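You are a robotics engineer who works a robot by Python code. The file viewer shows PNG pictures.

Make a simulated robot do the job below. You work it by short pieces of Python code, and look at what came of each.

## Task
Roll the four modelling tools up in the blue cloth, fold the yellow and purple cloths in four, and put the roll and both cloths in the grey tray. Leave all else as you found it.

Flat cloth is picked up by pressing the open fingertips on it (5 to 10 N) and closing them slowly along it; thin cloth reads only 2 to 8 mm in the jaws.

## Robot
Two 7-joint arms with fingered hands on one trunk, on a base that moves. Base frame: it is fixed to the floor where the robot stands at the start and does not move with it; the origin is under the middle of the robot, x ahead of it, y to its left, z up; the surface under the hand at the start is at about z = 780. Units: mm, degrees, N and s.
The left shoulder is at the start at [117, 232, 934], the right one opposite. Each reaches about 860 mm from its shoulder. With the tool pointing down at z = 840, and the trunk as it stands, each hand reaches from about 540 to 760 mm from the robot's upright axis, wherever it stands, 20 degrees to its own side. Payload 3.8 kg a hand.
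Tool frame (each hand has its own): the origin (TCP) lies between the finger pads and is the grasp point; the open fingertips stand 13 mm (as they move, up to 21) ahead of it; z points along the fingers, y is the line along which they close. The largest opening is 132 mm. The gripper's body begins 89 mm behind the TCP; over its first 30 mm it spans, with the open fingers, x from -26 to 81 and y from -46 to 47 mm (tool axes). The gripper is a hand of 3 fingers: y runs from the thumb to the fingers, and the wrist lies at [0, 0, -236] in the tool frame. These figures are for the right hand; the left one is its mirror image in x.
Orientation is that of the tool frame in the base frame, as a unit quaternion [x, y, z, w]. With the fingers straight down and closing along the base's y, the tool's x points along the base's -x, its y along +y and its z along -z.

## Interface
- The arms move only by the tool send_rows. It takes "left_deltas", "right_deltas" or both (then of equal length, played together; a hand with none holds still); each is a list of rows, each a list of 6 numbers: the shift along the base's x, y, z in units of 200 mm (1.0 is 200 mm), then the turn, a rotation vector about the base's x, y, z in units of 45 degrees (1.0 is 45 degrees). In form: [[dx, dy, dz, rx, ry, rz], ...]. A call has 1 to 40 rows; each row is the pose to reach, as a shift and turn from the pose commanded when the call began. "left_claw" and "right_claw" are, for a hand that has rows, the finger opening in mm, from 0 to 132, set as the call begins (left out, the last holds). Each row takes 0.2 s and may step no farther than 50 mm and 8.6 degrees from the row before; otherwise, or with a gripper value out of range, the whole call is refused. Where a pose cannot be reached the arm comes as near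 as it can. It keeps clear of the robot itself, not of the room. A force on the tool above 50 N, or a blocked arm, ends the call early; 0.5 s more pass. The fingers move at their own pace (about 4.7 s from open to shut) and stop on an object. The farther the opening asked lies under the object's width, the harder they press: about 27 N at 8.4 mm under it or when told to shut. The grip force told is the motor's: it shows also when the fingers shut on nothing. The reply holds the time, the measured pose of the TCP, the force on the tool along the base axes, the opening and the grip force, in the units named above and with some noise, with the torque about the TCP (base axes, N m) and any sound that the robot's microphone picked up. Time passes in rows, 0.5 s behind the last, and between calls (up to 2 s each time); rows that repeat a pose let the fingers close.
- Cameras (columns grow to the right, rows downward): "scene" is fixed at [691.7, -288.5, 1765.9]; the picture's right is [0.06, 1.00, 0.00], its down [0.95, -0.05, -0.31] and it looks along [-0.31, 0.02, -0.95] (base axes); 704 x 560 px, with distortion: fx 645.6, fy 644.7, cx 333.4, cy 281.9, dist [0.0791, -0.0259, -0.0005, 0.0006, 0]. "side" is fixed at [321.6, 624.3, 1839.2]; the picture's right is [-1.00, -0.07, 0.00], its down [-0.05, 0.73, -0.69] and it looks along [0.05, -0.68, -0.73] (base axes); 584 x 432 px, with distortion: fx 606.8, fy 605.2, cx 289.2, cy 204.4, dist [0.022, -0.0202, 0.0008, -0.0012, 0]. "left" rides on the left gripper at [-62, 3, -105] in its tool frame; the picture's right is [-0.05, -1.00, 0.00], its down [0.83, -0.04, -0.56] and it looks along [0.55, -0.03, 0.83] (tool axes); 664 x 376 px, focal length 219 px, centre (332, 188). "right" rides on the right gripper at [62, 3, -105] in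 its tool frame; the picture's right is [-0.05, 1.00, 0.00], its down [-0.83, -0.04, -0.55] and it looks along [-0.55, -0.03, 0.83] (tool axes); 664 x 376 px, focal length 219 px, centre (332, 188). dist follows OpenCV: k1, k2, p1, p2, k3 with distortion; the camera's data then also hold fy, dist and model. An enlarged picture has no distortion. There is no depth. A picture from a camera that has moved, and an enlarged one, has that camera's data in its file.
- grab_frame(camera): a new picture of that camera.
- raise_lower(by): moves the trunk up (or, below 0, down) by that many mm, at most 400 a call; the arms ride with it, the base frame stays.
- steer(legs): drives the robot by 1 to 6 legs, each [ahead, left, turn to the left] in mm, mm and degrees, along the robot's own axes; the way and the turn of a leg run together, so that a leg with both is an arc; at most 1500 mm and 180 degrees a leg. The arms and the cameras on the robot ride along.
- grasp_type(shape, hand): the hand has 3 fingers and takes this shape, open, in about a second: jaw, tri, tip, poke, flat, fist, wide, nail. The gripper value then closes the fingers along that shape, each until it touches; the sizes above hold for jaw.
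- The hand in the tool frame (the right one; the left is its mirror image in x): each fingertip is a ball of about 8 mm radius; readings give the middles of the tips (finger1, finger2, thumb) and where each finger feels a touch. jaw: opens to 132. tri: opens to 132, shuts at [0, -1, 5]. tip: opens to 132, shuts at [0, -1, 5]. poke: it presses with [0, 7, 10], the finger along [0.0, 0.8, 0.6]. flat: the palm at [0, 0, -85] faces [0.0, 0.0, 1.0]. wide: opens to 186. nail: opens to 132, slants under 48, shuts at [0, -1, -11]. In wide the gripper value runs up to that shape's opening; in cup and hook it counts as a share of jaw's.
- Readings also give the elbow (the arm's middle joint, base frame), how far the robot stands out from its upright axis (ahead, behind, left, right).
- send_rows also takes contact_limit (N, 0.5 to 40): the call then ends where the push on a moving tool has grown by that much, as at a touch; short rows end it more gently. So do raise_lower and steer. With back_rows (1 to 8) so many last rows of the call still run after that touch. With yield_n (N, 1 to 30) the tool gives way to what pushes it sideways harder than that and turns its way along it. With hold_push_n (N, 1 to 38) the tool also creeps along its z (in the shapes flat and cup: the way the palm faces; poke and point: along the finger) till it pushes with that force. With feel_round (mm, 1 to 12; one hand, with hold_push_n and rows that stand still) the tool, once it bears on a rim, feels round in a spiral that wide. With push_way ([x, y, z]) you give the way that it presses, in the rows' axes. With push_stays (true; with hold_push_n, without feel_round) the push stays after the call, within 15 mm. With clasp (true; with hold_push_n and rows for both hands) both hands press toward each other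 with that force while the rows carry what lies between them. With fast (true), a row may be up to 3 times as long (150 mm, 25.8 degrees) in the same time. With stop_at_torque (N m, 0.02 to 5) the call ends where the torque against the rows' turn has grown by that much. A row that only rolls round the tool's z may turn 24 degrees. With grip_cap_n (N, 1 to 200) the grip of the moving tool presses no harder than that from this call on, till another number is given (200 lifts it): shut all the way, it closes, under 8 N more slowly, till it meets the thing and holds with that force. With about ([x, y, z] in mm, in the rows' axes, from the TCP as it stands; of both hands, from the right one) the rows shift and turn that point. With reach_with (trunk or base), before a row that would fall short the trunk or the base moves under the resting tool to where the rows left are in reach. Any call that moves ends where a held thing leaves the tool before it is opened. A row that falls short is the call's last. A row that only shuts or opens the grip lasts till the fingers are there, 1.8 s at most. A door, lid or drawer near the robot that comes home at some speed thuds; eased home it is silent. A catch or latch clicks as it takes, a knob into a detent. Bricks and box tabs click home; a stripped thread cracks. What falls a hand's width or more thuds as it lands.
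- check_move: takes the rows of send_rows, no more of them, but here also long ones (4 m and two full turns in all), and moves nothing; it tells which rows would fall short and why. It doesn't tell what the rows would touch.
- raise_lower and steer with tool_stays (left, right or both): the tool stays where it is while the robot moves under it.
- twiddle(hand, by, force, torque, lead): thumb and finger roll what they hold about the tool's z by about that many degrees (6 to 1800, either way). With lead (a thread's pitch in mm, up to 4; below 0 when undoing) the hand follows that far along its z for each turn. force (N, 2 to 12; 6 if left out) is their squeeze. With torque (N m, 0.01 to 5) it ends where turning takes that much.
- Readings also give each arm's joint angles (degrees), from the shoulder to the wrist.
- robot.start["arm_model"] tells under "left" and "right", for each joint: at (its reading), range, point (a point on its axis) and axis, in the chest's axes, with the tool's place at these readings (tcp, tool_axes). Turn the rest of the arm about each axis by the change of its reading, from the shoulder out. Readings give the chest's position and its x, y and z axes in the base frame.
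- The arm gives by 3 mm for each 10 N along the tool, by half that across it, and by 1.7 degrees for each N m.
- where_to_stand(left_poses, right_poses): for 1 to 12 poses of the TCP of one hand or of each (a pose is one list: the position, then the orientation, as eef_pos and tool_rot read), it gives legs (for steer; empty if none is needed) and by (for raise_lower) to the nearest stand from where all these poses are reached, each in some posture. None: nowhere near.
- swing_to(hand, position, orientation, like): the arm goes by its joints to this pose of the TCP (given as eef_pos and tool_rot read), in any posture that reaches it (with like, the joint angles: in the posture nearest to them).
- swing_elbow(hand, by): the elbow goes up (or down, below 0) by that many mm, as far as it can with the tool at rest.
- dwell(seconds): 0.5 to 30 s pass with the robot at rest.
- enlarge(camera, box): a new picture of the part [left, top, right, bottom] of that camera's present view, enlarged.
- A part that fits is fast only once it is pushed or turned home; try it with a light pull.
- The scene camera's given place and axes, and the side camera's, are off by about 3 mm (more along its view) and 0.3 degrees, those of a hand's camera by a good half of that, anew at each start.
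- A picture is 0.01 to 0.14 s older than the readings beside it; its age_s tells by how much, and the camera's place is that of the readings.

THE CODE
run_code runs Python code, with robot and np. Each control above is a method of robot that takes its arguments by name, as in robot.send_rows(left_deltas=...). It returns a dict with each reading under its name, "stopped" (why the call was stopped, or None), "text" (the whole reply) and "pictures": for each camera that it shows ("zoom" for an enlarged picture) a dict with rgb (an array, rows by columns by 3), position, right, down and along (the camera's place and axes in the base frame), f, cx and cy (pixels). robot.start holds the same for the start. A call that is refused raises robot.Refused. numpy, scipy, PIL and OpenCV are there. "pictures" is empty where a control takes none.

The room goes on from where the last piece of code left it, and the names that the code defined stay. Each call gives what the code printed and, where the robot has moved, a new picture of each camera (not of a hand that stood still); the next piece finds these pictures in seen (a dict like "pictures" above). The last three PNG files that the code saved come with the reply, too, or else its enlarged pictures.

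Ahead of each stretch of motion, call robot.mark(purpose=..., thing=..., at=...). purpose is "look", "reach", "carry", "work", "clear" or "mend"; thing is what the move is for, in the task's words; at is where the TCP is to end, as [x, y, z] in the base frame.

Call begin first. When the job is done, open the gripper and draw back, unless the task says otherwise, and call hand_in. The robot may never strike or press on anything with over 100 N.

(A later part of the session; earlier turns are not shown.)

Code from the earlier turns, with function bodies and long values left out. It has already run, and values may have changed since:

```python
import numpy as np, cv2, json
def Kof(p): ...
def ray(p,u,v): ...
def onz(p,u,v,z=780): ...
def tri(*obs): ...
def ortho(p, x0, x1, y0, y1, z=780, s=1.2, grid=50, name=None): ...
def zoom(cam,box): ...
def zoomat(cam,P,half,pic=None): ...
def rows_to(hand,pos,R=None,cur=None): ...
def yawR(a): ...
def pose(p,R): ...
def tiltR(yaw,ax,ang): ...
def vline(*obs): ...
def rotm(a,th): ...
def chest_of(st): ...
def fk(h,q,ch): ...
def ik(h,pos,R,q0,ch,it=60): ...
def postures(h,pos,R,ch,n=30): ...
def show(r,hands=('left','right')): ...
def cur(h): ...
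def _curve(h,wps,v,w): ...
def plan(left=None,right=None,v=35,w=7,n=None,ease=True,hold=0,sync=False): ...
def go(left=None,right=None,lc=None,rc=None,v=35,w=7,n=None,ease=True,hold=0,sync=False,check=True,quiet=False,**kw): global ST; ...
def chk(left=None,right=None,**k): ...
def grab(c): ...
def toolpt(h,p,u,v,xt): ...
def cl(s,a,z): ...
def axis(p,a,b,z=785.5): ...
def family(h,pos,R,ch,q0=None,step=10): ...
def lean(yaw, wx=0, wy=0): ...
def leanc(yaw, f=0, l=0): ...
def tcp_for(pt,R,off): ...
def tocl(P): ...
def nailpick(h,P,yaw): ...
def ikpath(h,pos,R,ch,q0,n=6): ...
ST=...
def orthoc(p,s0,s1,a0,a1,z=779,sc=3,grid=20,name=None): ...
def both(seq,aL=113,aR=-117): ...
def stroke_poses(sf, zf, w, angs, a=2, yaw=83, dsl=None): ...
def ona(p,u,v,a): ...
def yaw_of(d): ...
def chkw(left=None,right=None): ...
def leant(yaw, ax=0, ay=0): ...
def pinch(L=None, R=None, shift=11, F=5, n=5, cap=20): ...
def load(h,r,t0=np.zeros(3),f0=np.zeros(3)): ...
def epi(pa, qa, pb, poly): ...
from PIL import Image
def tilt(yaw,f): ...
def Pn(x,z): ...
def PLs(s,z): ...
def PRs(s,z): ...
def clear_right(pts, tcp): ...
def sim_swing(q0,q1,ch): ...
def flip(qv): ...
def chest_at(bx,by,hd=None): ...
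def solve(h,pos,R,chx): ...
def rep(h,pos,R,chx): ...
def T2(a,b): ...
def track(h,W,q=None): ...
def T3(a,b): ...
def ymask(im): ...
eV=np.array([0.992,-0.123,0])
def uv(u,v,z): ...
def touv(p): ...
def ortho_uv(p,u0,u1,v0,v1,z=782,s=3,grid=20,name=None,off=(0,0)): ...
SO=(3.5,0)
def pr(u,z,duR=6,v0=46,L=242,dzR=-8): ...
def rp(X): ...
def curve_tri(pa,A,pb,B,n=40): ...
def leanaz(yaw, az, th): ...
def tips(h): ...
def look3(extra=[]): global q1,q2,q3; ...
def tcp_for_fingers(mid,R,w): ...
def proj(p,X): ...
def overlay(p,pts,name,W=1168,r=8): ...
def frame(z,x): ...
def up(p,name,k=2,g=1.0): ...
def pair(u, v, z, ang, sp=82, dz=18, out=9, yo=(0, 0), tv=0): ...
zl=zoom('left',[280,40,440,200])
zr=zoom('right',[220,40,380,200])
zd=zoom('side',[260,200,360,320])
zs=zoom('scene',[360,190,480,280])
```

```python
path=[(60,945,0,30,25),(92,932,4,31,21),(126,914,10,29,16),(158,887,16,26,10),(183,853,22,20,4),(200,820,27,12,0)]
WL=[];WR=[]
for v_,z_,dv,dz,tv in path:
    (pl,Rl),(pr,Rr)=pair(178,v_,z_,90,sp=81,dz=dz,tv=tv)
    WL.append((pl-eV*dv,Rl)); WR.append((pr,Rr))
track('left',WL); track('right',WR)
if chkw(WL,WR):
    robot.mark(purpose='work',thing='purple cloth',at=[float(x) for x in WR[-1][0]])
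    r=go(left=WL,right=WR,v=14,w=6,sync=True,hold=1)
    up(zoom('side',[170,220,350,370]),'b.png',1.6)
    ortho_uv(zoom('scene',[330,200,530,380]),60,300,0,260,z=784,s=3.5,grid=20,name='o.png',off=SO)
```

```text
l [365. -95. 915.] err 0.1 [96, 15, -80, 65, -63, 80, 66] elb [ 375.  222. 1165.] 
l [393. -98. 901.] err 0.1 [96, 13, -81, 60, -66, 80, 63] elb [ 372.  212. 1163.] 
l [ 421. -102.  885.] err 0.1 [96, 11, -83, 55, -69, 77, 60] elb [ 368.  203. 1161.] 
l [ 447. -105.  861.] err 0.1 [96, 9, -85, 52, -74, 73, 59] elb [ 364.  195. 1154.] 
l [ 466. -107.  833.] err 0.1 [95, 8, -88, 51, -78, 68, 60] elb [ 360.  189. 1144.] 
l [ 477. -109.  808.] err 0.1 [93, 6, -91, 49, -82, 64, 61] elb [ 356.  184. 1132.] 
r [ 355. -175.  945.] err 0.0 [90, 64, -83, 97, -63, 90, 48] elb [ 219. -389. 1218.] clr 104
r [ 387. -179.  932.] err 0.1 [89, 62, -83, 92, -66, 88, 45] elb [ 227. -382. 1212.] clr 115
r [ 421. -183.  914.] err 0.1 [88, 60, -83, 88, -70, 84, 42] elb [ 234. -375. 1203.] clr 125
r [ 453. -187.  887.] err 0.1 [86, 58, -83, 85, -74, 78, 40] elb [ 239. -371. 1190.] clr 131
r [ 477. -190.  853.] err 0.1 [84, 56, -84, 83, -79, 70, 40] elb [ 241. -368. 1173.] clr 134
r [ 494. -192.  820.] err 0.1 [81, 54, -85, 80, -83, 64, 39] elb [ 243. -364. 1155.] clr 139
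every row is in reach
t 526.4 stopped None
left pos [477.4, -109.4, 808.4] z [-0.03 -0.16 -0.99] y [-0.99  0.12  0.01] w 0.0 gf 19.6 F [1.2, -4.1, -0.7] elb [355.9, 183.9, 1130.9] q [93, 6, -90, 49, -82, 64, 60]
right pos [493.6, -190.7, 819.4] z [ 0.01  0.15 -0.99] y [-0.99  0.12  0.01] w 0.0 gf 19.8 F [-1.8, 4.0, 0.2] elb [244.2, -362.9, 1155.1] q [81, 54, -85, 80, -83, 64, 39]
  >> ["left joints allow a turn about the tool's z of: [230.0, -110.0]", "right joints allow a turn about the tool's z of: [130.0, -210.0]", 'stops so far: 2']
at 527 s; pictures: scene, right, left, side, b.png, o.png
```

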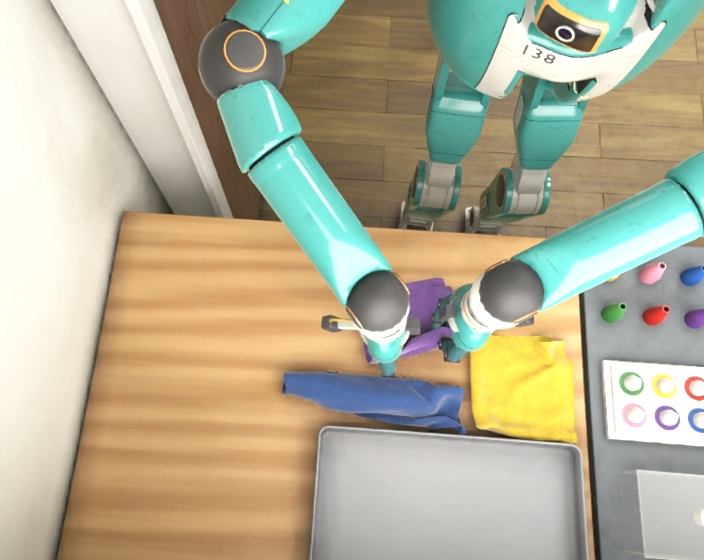

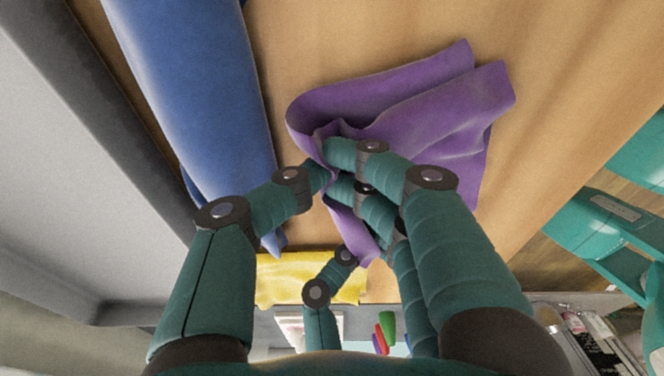

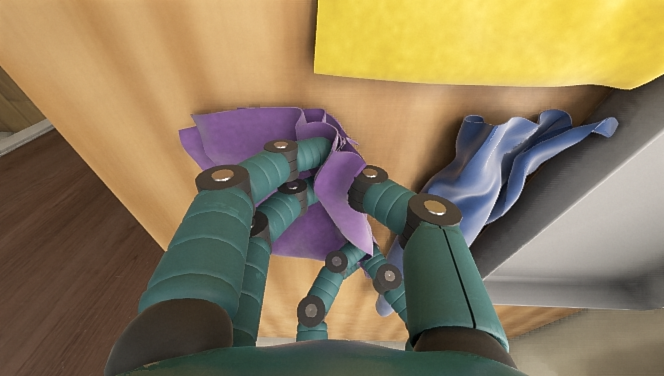

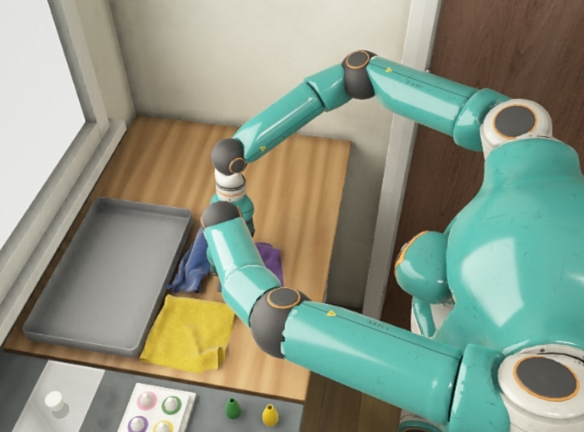

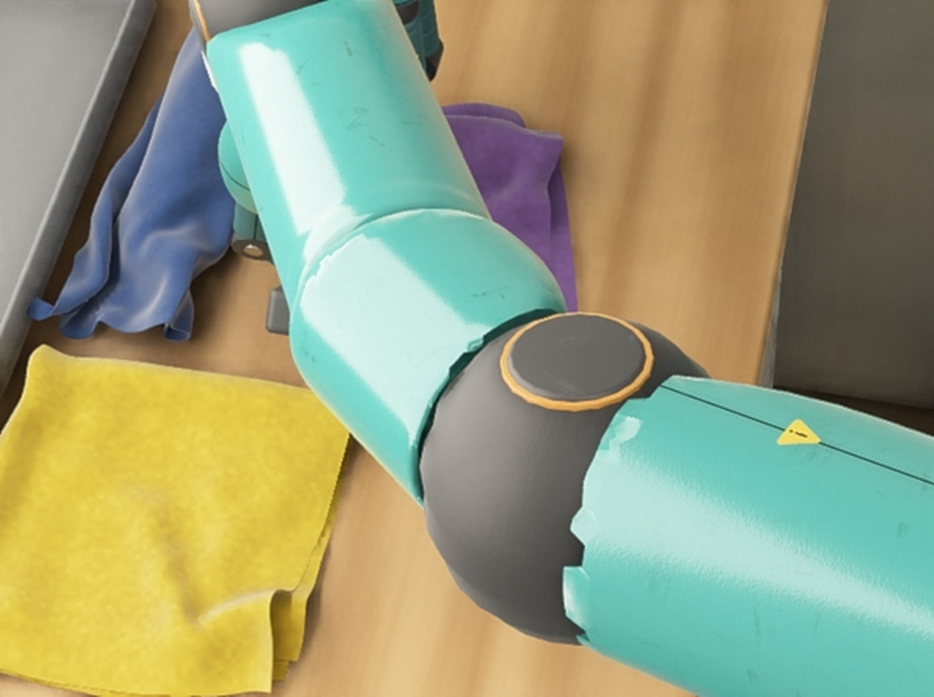

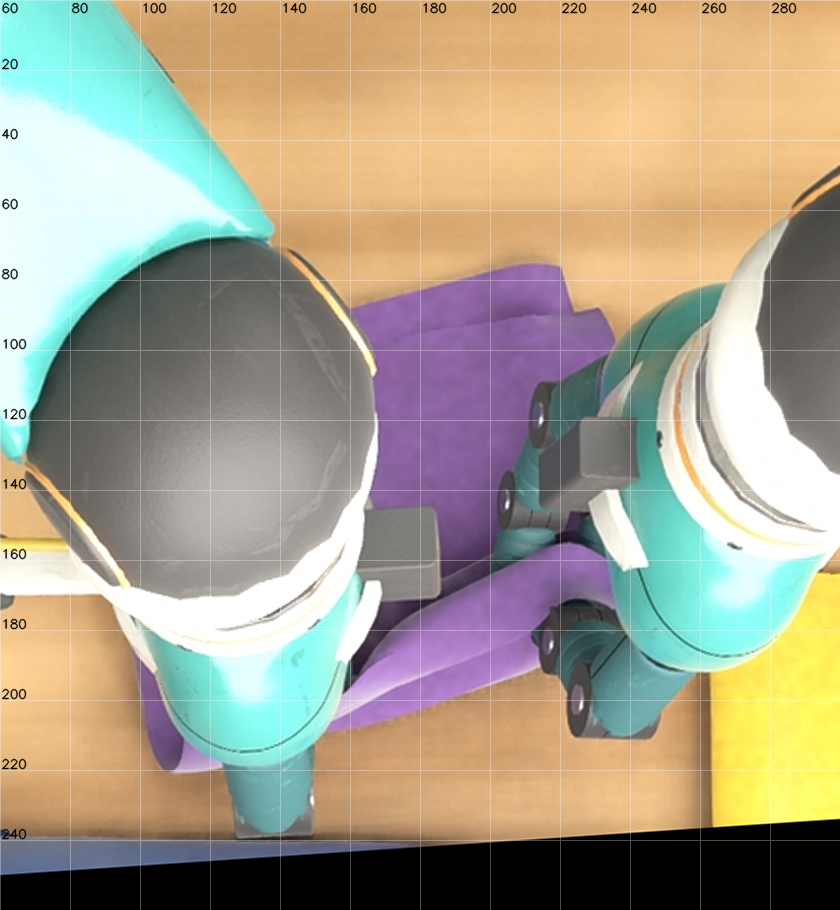

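```python
zl=zoom('left',[170,70,430,280]); up(zl,'a.png',1.6)
zr=zoom('right',[260,20,540,270]); up(zr,'b.png',1.6)
print(ST['left_fingertips'],ST['right_fingertips'])
```

```text
[[-12.7, 8.2, 3.8], [11.5, 5.1, 6.5], [-0.3, -7.1, 3.9]] [[12.3, 1.6, 3.7], [-12.4, 1.9, 6.3], [0.5, -8.8, 4.3]]
at 527 s; pictures: a.png, b.png
```

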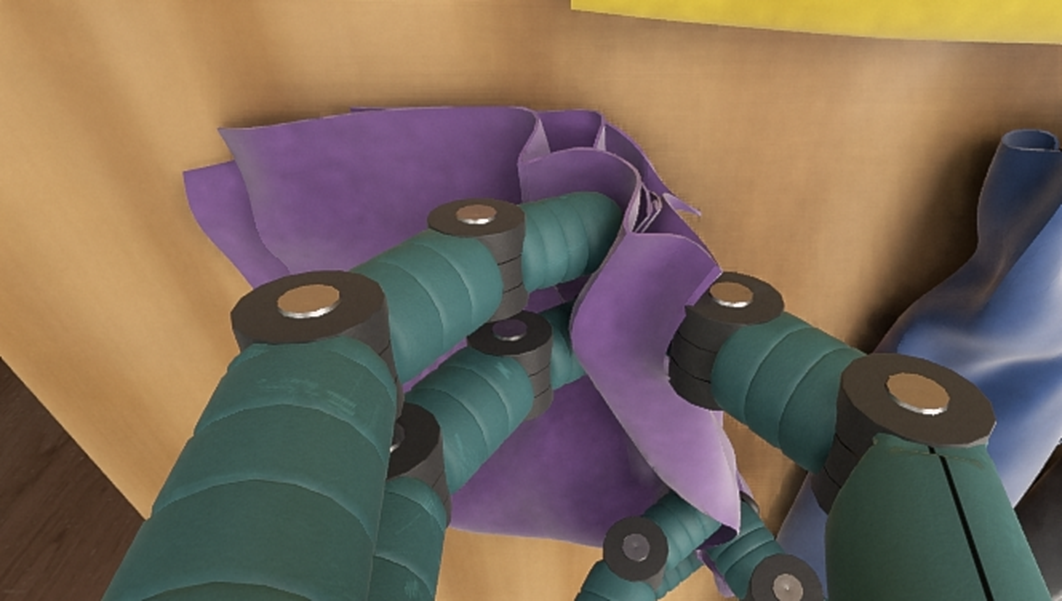

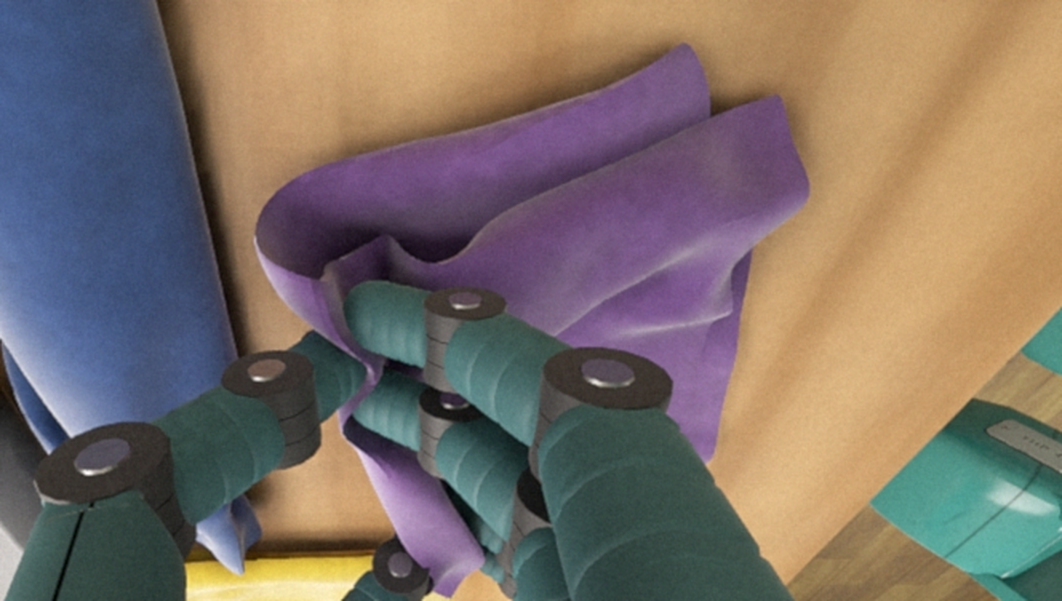

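```python
Rl=cur('left')[1]; Rr=cur('right')[1]
WL=[(uv(218,180,808),Rl),(uv(219,194,810),Rl),(uv(220,208,816),Rl),(uv(222,219,836),Rl),(uv(228,218,885),lean(83,-5,9))]
WR=[(uv(137,201,819),Rr),(uv(135,206,820),Rr),(uv(133,212,825),Rr),(uv(131,217,842),Rr),(uv(122,216,888),lean(83,-5,-9))]
if chkw(WL,WR):
    robot.mark(purpose='clear',thing='purple cloth',at=[float(x) for x in WR[-1][0]])
    r=go(left=WL[:4],right=WR[:4],lc=26,rc=24,n=10,sync=True,ease=False) if False else None
    a=plan(WL,WR,v=7,w=6,sync=True)
    print(len(a['left_deltas']))
    r=go(left=WL,right=WR,lc=26,rc=24,v=7,w=6,sync=True)
    up(zoom('side',[170,220,350,370]),'b.png',1.6)
    ortho_uv(zoom('scene',[330,200,530,380]),60,300,0,260,z=784,s=3.5,grid=20,name='o.png',off=SO)
```

```text
every row is in reach
17
t 530.8 stopped None
left pos [524.1, -103.7, 885.3] z [ 0.09 -0.16 -0.98] y [-0.99  0.11 -0.11] w 26.6 gf 0.0 F [-0.4, -0.1, -0.4] elb [366.0, 193.2, 1179.8] q [101, 11, -89, 51, -82, 66, 62]
right pos [509.1, -211.1, 888.5] z [ 0.09  0.15 -0.98] y [-0.99  0.13 -0.07] w 24.5 gf 0.1 F [-0.3, 0.3, -0.6] elb [229.1, -381.9, 1190.1] q [85, 60, -82, 84, -82, 67, 39]
  >> ["left joints allow a turn about the tool's z of: [230.0, -110.0]", "right joints allow a turn about the tool's z of: [130.0, -210.0]", 'stops so far: 2']
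at 531 s; pictures: scene, right, left, side, b.png, o.png
```

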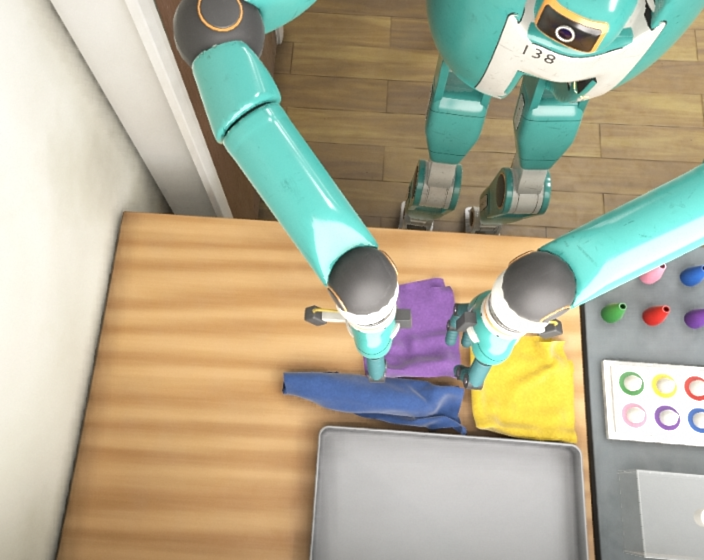

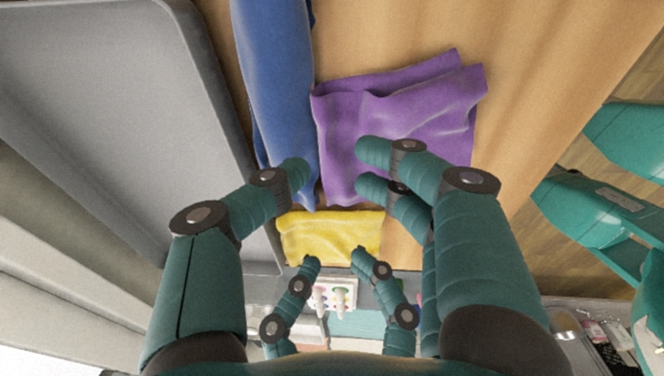

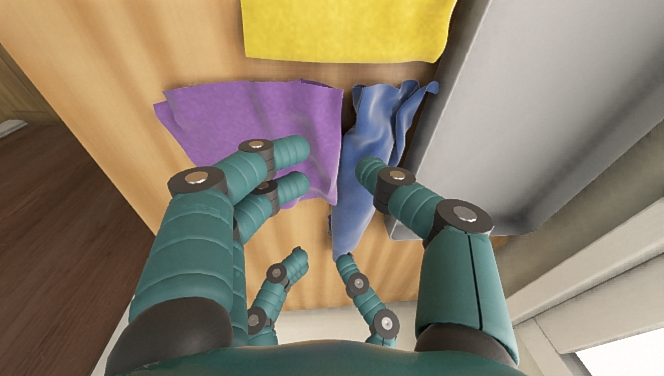

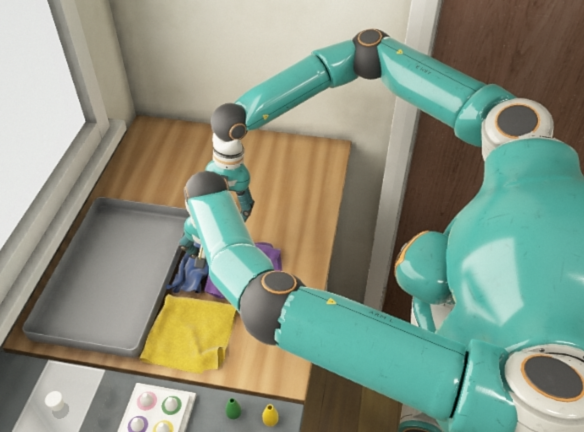

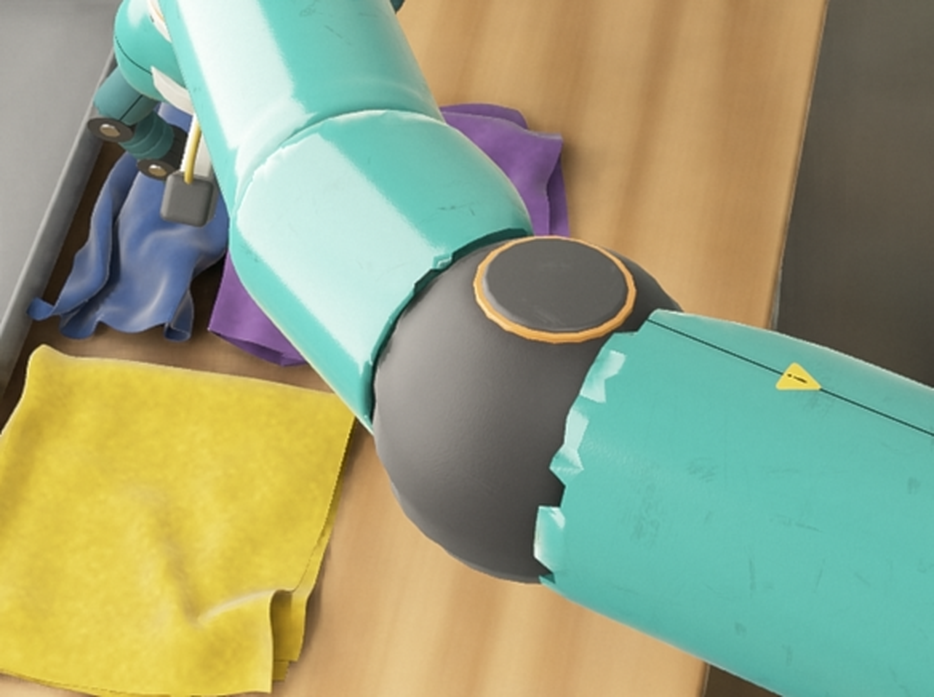

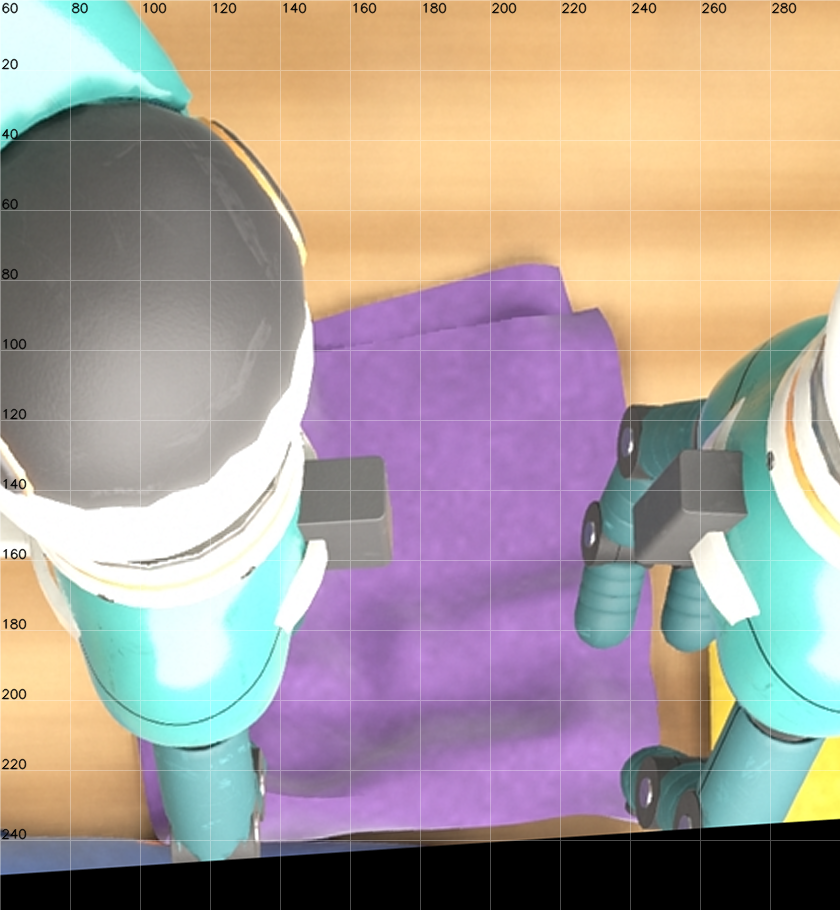

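```python
zr=zoom('right',[290,30,510,220]); up(zr,'a.png',1.6)
zl=zoom('left',[135,60,365,220])
a=ortho_uv(zr,60,280,50,270,z=784,s=3.2,grid=20); b=ortho_uv(zl,60,280,50,270,z=784,s=3.2,grid=20)
Image.fromarray(np.hstack([a,b])).save('b.png')
up(zl,'c.png',1.6)
```

```text
at 531 s; pictures: a.png, b.png, c.png
```

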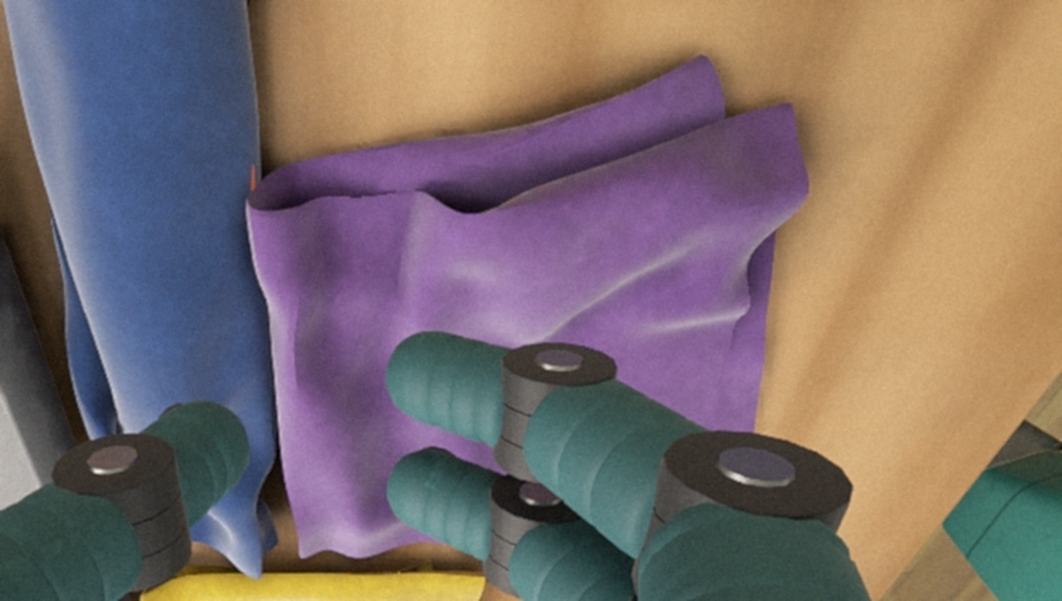

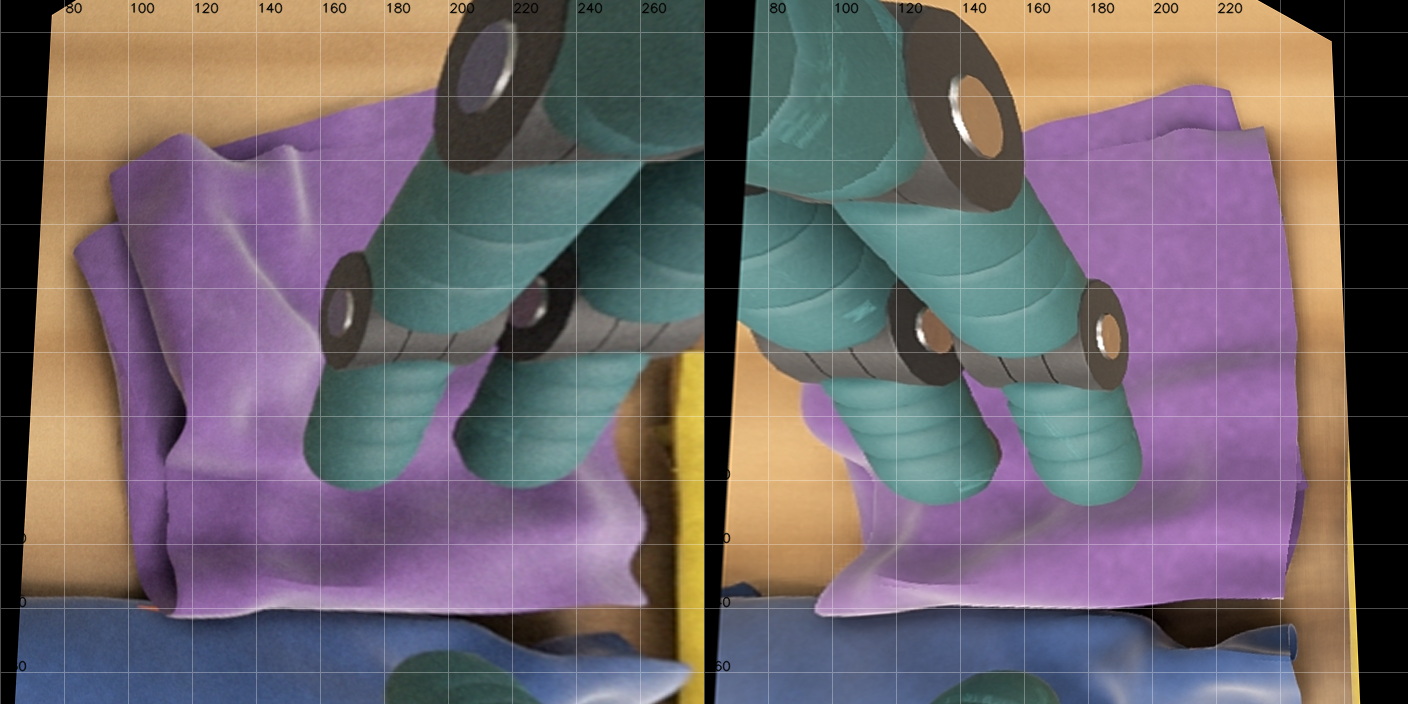

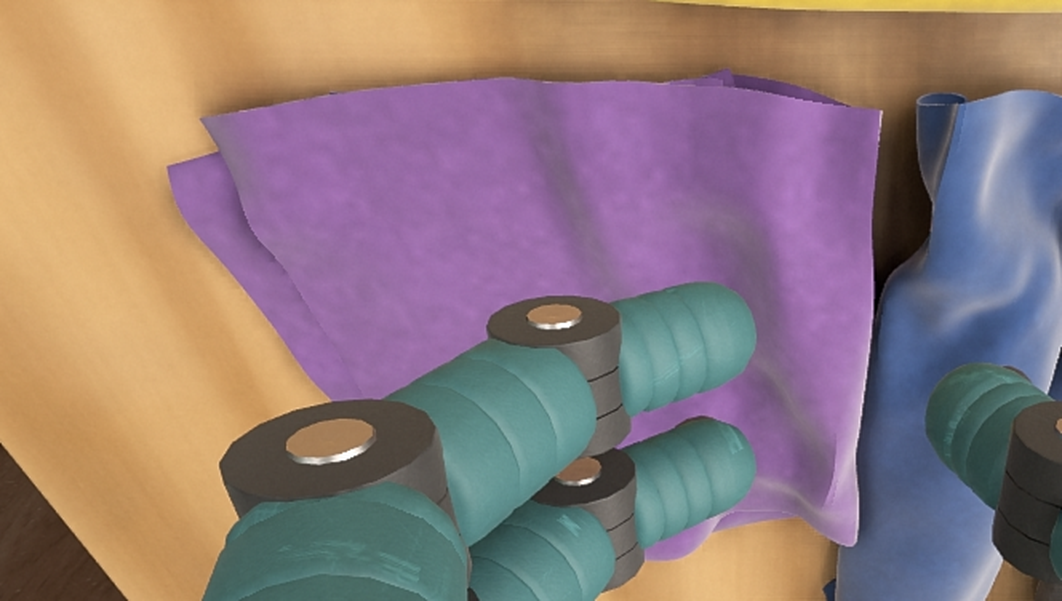

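```python
z1=zoom('right',[280,55,350,115]); up(z1,'a.png',1.4)
z2=zoom('right',[200,0,360,140]); up(z2,'b.png',1.4)
z3=zoom('scene',[270,340,490,450]); up(z3,'c.png',1.6)
```

```text
at 531 s; pictures: a.png, b.png, c.png
```

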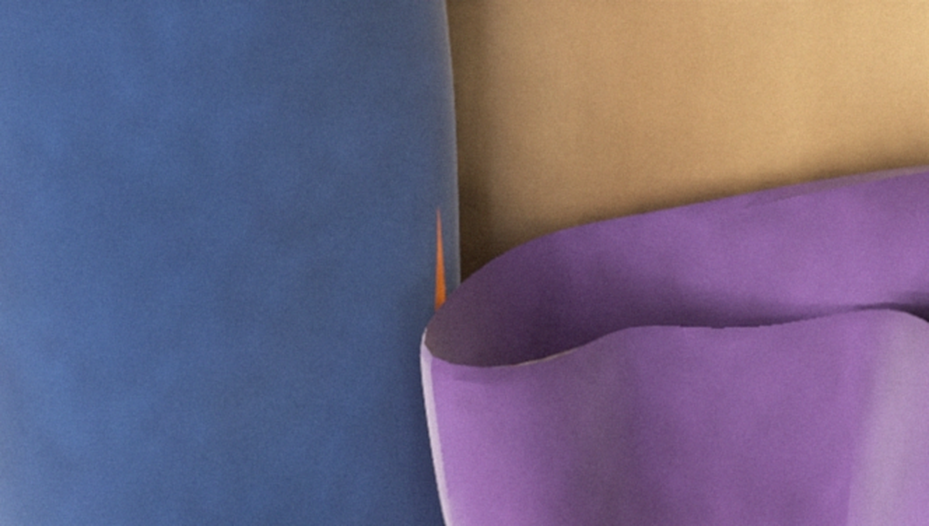

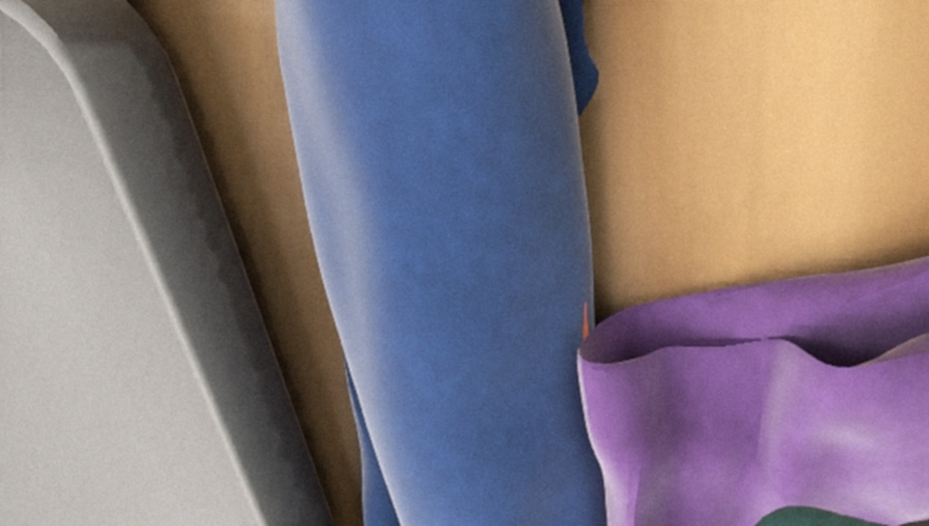

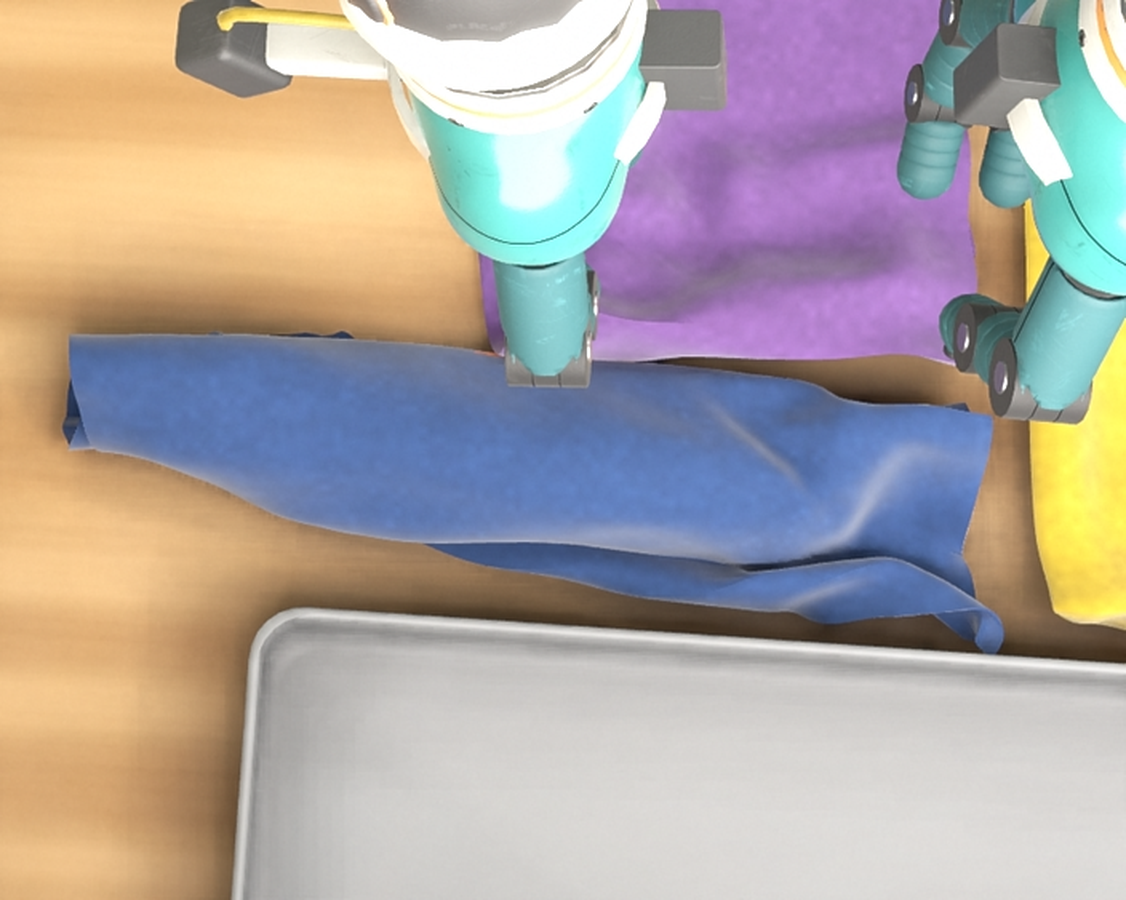

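```python
z1=zoom('left',[325,55,455,175]); up(z1,'a.png',1.7)
z2=zoom('side',[130,220,230,310]); up(z2,'b.png',1.7)
z3=zoom('left',[420,150,664,376]); up(z3,'c.png',1.7)
```

```text
at 531 s; pictures: a.png, b.png, c.png
```

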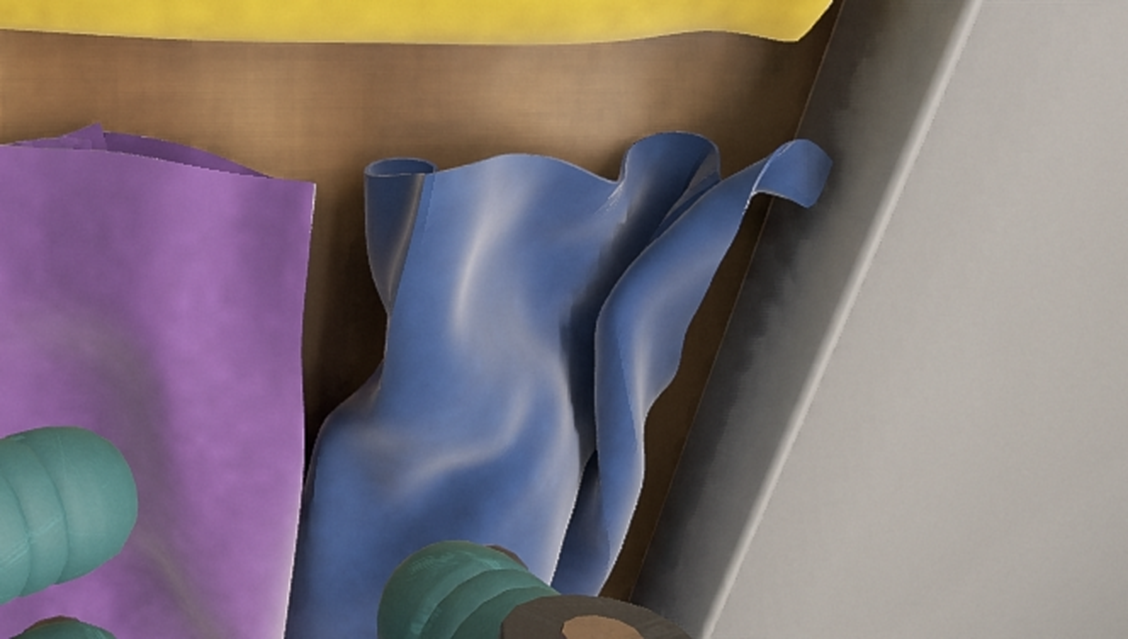

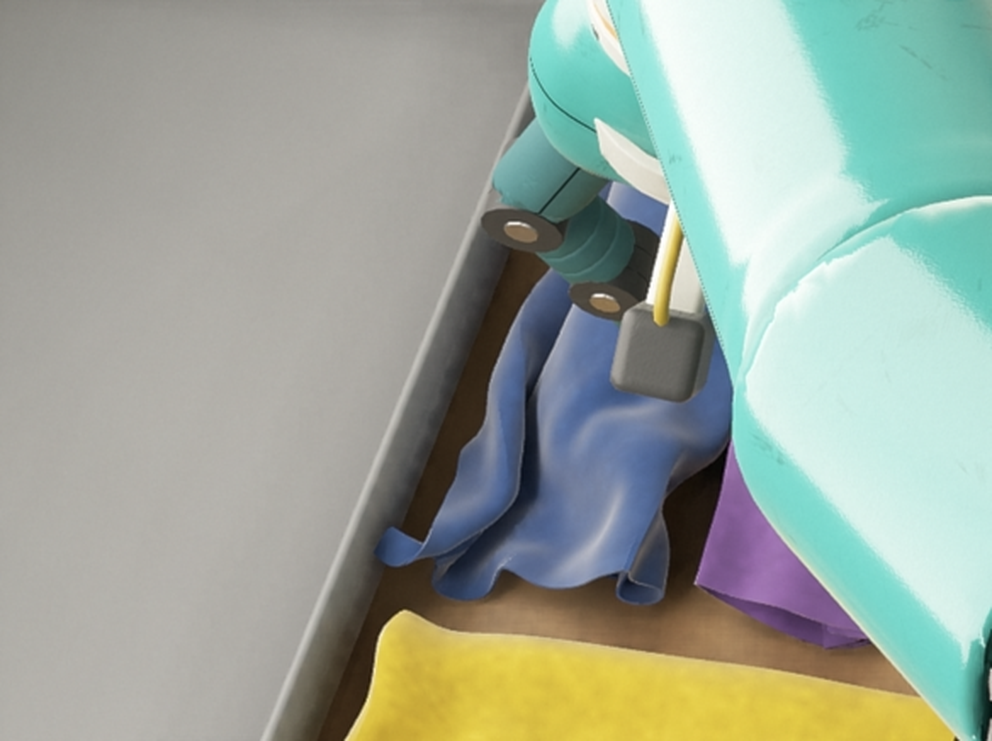

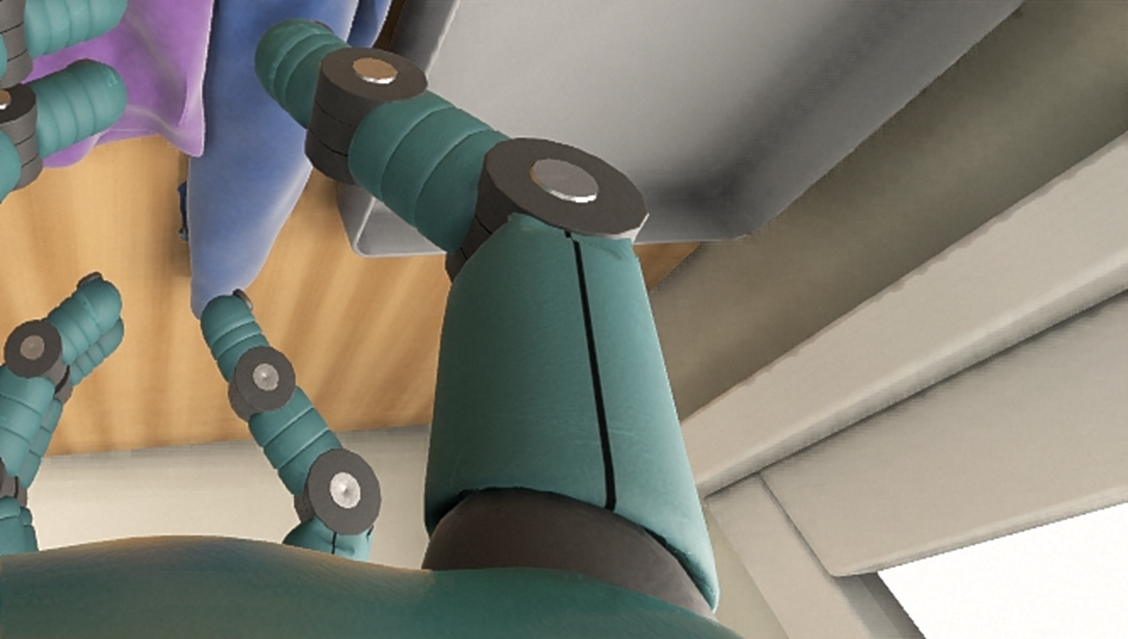

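```python
pd=grab('side'); pl=grab('left'); pr=grab('right')
def plane(p,a,b):
    o,d1=ray(p,*a); _,d2=ray(p,*b); n=np.cross(d1,d2); return n/np.linalg.norm(n),o
def edge_vz(p,pts):
    # ray in (v,z) plane for a line along u
    out=[]
    for q in pts:
        o,d=ray(p,*q); out.append((touv(o)[1],o[2],(d@eV)/d[2]))
    return np.array(out)
print('left low edge',edge_vz(z3,[(690/1.7,420/1.7),(900/1.7,278/1.7),(1120/1.7,136/1.7)]))
print('left top edge',edge_vz(z3,[(720/1.7,492/1.7),(930/1.7,372/1.7),(1120/1.7,270/1.7)]))
zs2=zoom('side',[0,100,160,330]); up(zs2,'a.png',2)
print(zs2['rgb'].shape)
zr2=zoom('right',[0,160,200,376]); up(zr2,'b.png',1.7)
# thumb joints (left thumb: left cam + side cam)
for nm,a,b in(('distal',(374/1.7,69/1.7),(604/1.7,300/1.7)),('middle',(565/1.7,180/1.7),(520/1.7,230/1.7))):
    X=tri((z3,*a),(z2,*b)); p,R=cur('left'); print(nm,X,R.inv().apply(X[0]-p).round(1))
print(ST['left_fingertips'])
```

```text
left low edge [[203.0908     979.4         -2.91660628]
 [203.0908     979.4         -2.89724225]
 [203.0908     979.4         -2.92400552]]
left top edge [[203.0908     979.4         -4.17543479]
 [203.0908     979.4         -3.98978219]
 [203.0908     979.4         -3.96462088]]
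(436, 584, 3)
distal (array([ 568.4, -127.9,  867.5]), [2.2, 2.2]) [ 15.5 -44.5  25.5]
middle (array([ 577.9, -106. ,  922.4]), [1.2, 1.2]) [  1.  -57.5 -31.1]
[[-12.6, 20.9, 5.3], [11.6, 20.9, 4.6], [0.1, -22.9, 4.3]]
at 531 s; pictures: a.png, b.png
```

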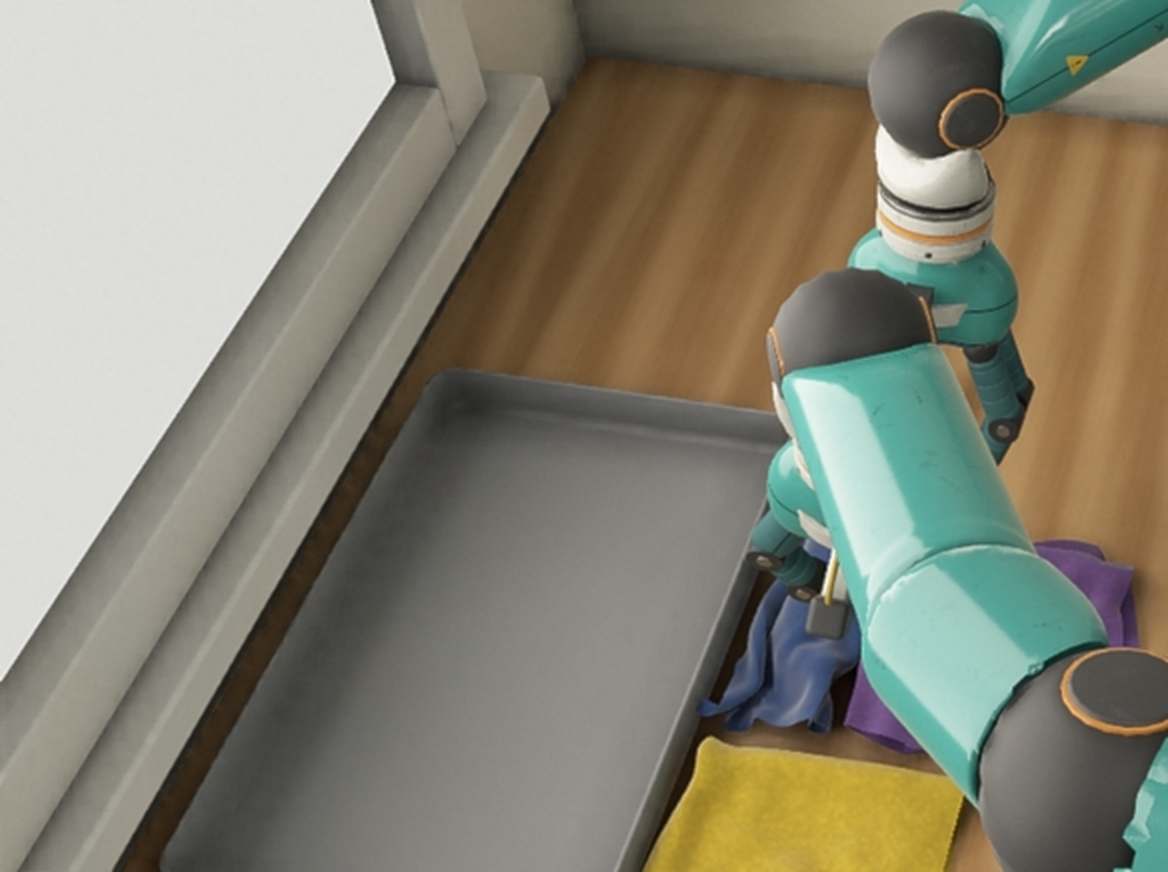

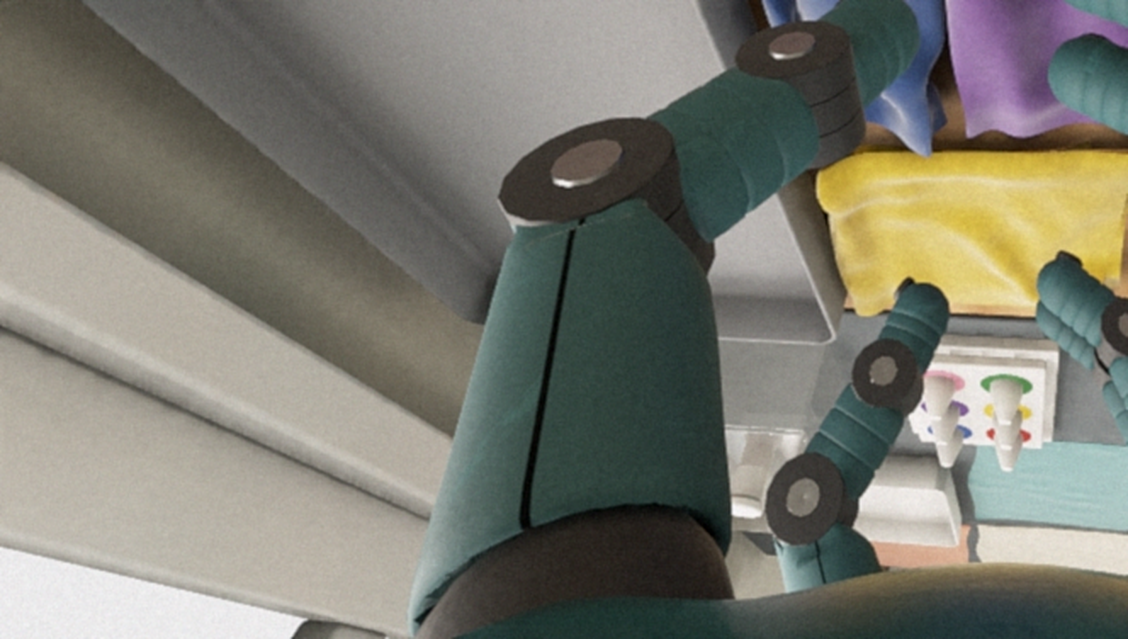

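```python
def inter(e1,e2):
    v1,z1_,s1=e1.mean(0); v2,z2_,s2=e2.mean(0)
    z=(v2-v1+s1*z1_-s2*z2_)/(s1-s2); return round(v1+s1*(z-z1_),1),round(z,1)
sl=edge_vz(zs2,[(545/2,112/2),(113/2,868/2)]); st=edge_vz(zs2,[(541/2,78/2),(75/2,868/2)])
print(sl,st)
ll=edge_vz(z3,[(690/1.7,420/1.7),(900/1.7,278/1.7),(1120/1.7,136/1.7)]); lt=edge_vz(z3,[(720/1.7,487/1.7),(930/1.7,364/1.7),(1120/1.7,258/1.7)])
print('sill low front edge (v,z)',inter(sl,ll),'top front edge',inter(st,lt))
# right thumb joints from left cam + right cam
z4=zoom('left',[325,240,425,360]); up(z4,'a.png',1.7)
for nm,a,b in(('distal',(266/1.7,376/1.7),(790/1.7,45/1.7)),('middle',(345/1.7,490/1.7),(587/1.7,162/1.7))):
    p,R=cur('right')
    # the left cam sees the inner cap, the right cam the outer one: compare in the tool's y,z
    o,d=ray(z3,*a); o=R.inv().apply(o-p); d=R.inv().apply(d); X1=o+d*((-11-o[0])/d[0])
    o,d=ray(zr2,*b); o=R.inv().apply(o-p); d=R.inv().apply(d); X2=o+d*((11-o[0])/d[0])
    print(nm,X1.round(1),X2.round(1))
print(ST['right_fingertips'])
```

```text
[[-7.19217000e+01  1.83920000e+03 -6.39494805e-01]
 [-7.19217000e+01  1.83920000e+03 -6.33775274e-01]] [[-7.19217000e+01  1.83920000e+03 -6.55626818e-01]
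 [-7.19217000e+01  1.83920000e+03 -6.52434945e-01]]
sill low front edge (v,z) (np.float64(551.6), np.float64(859.7)) top front edge (np.float64(547.7), np.float64(891.9))
distal [-11.  -28.2 -11.1] [ 11.  -30.  -15.3]
middle [-11.  -46.5 -39.2] [ 11.  -49.1 -42.8]
[[12.3, 20.1, 5.0], [-12.0, 19.8, 5.8], [0.6, -20.8, 4.0]]
at 531 s; pictures: a.png
```

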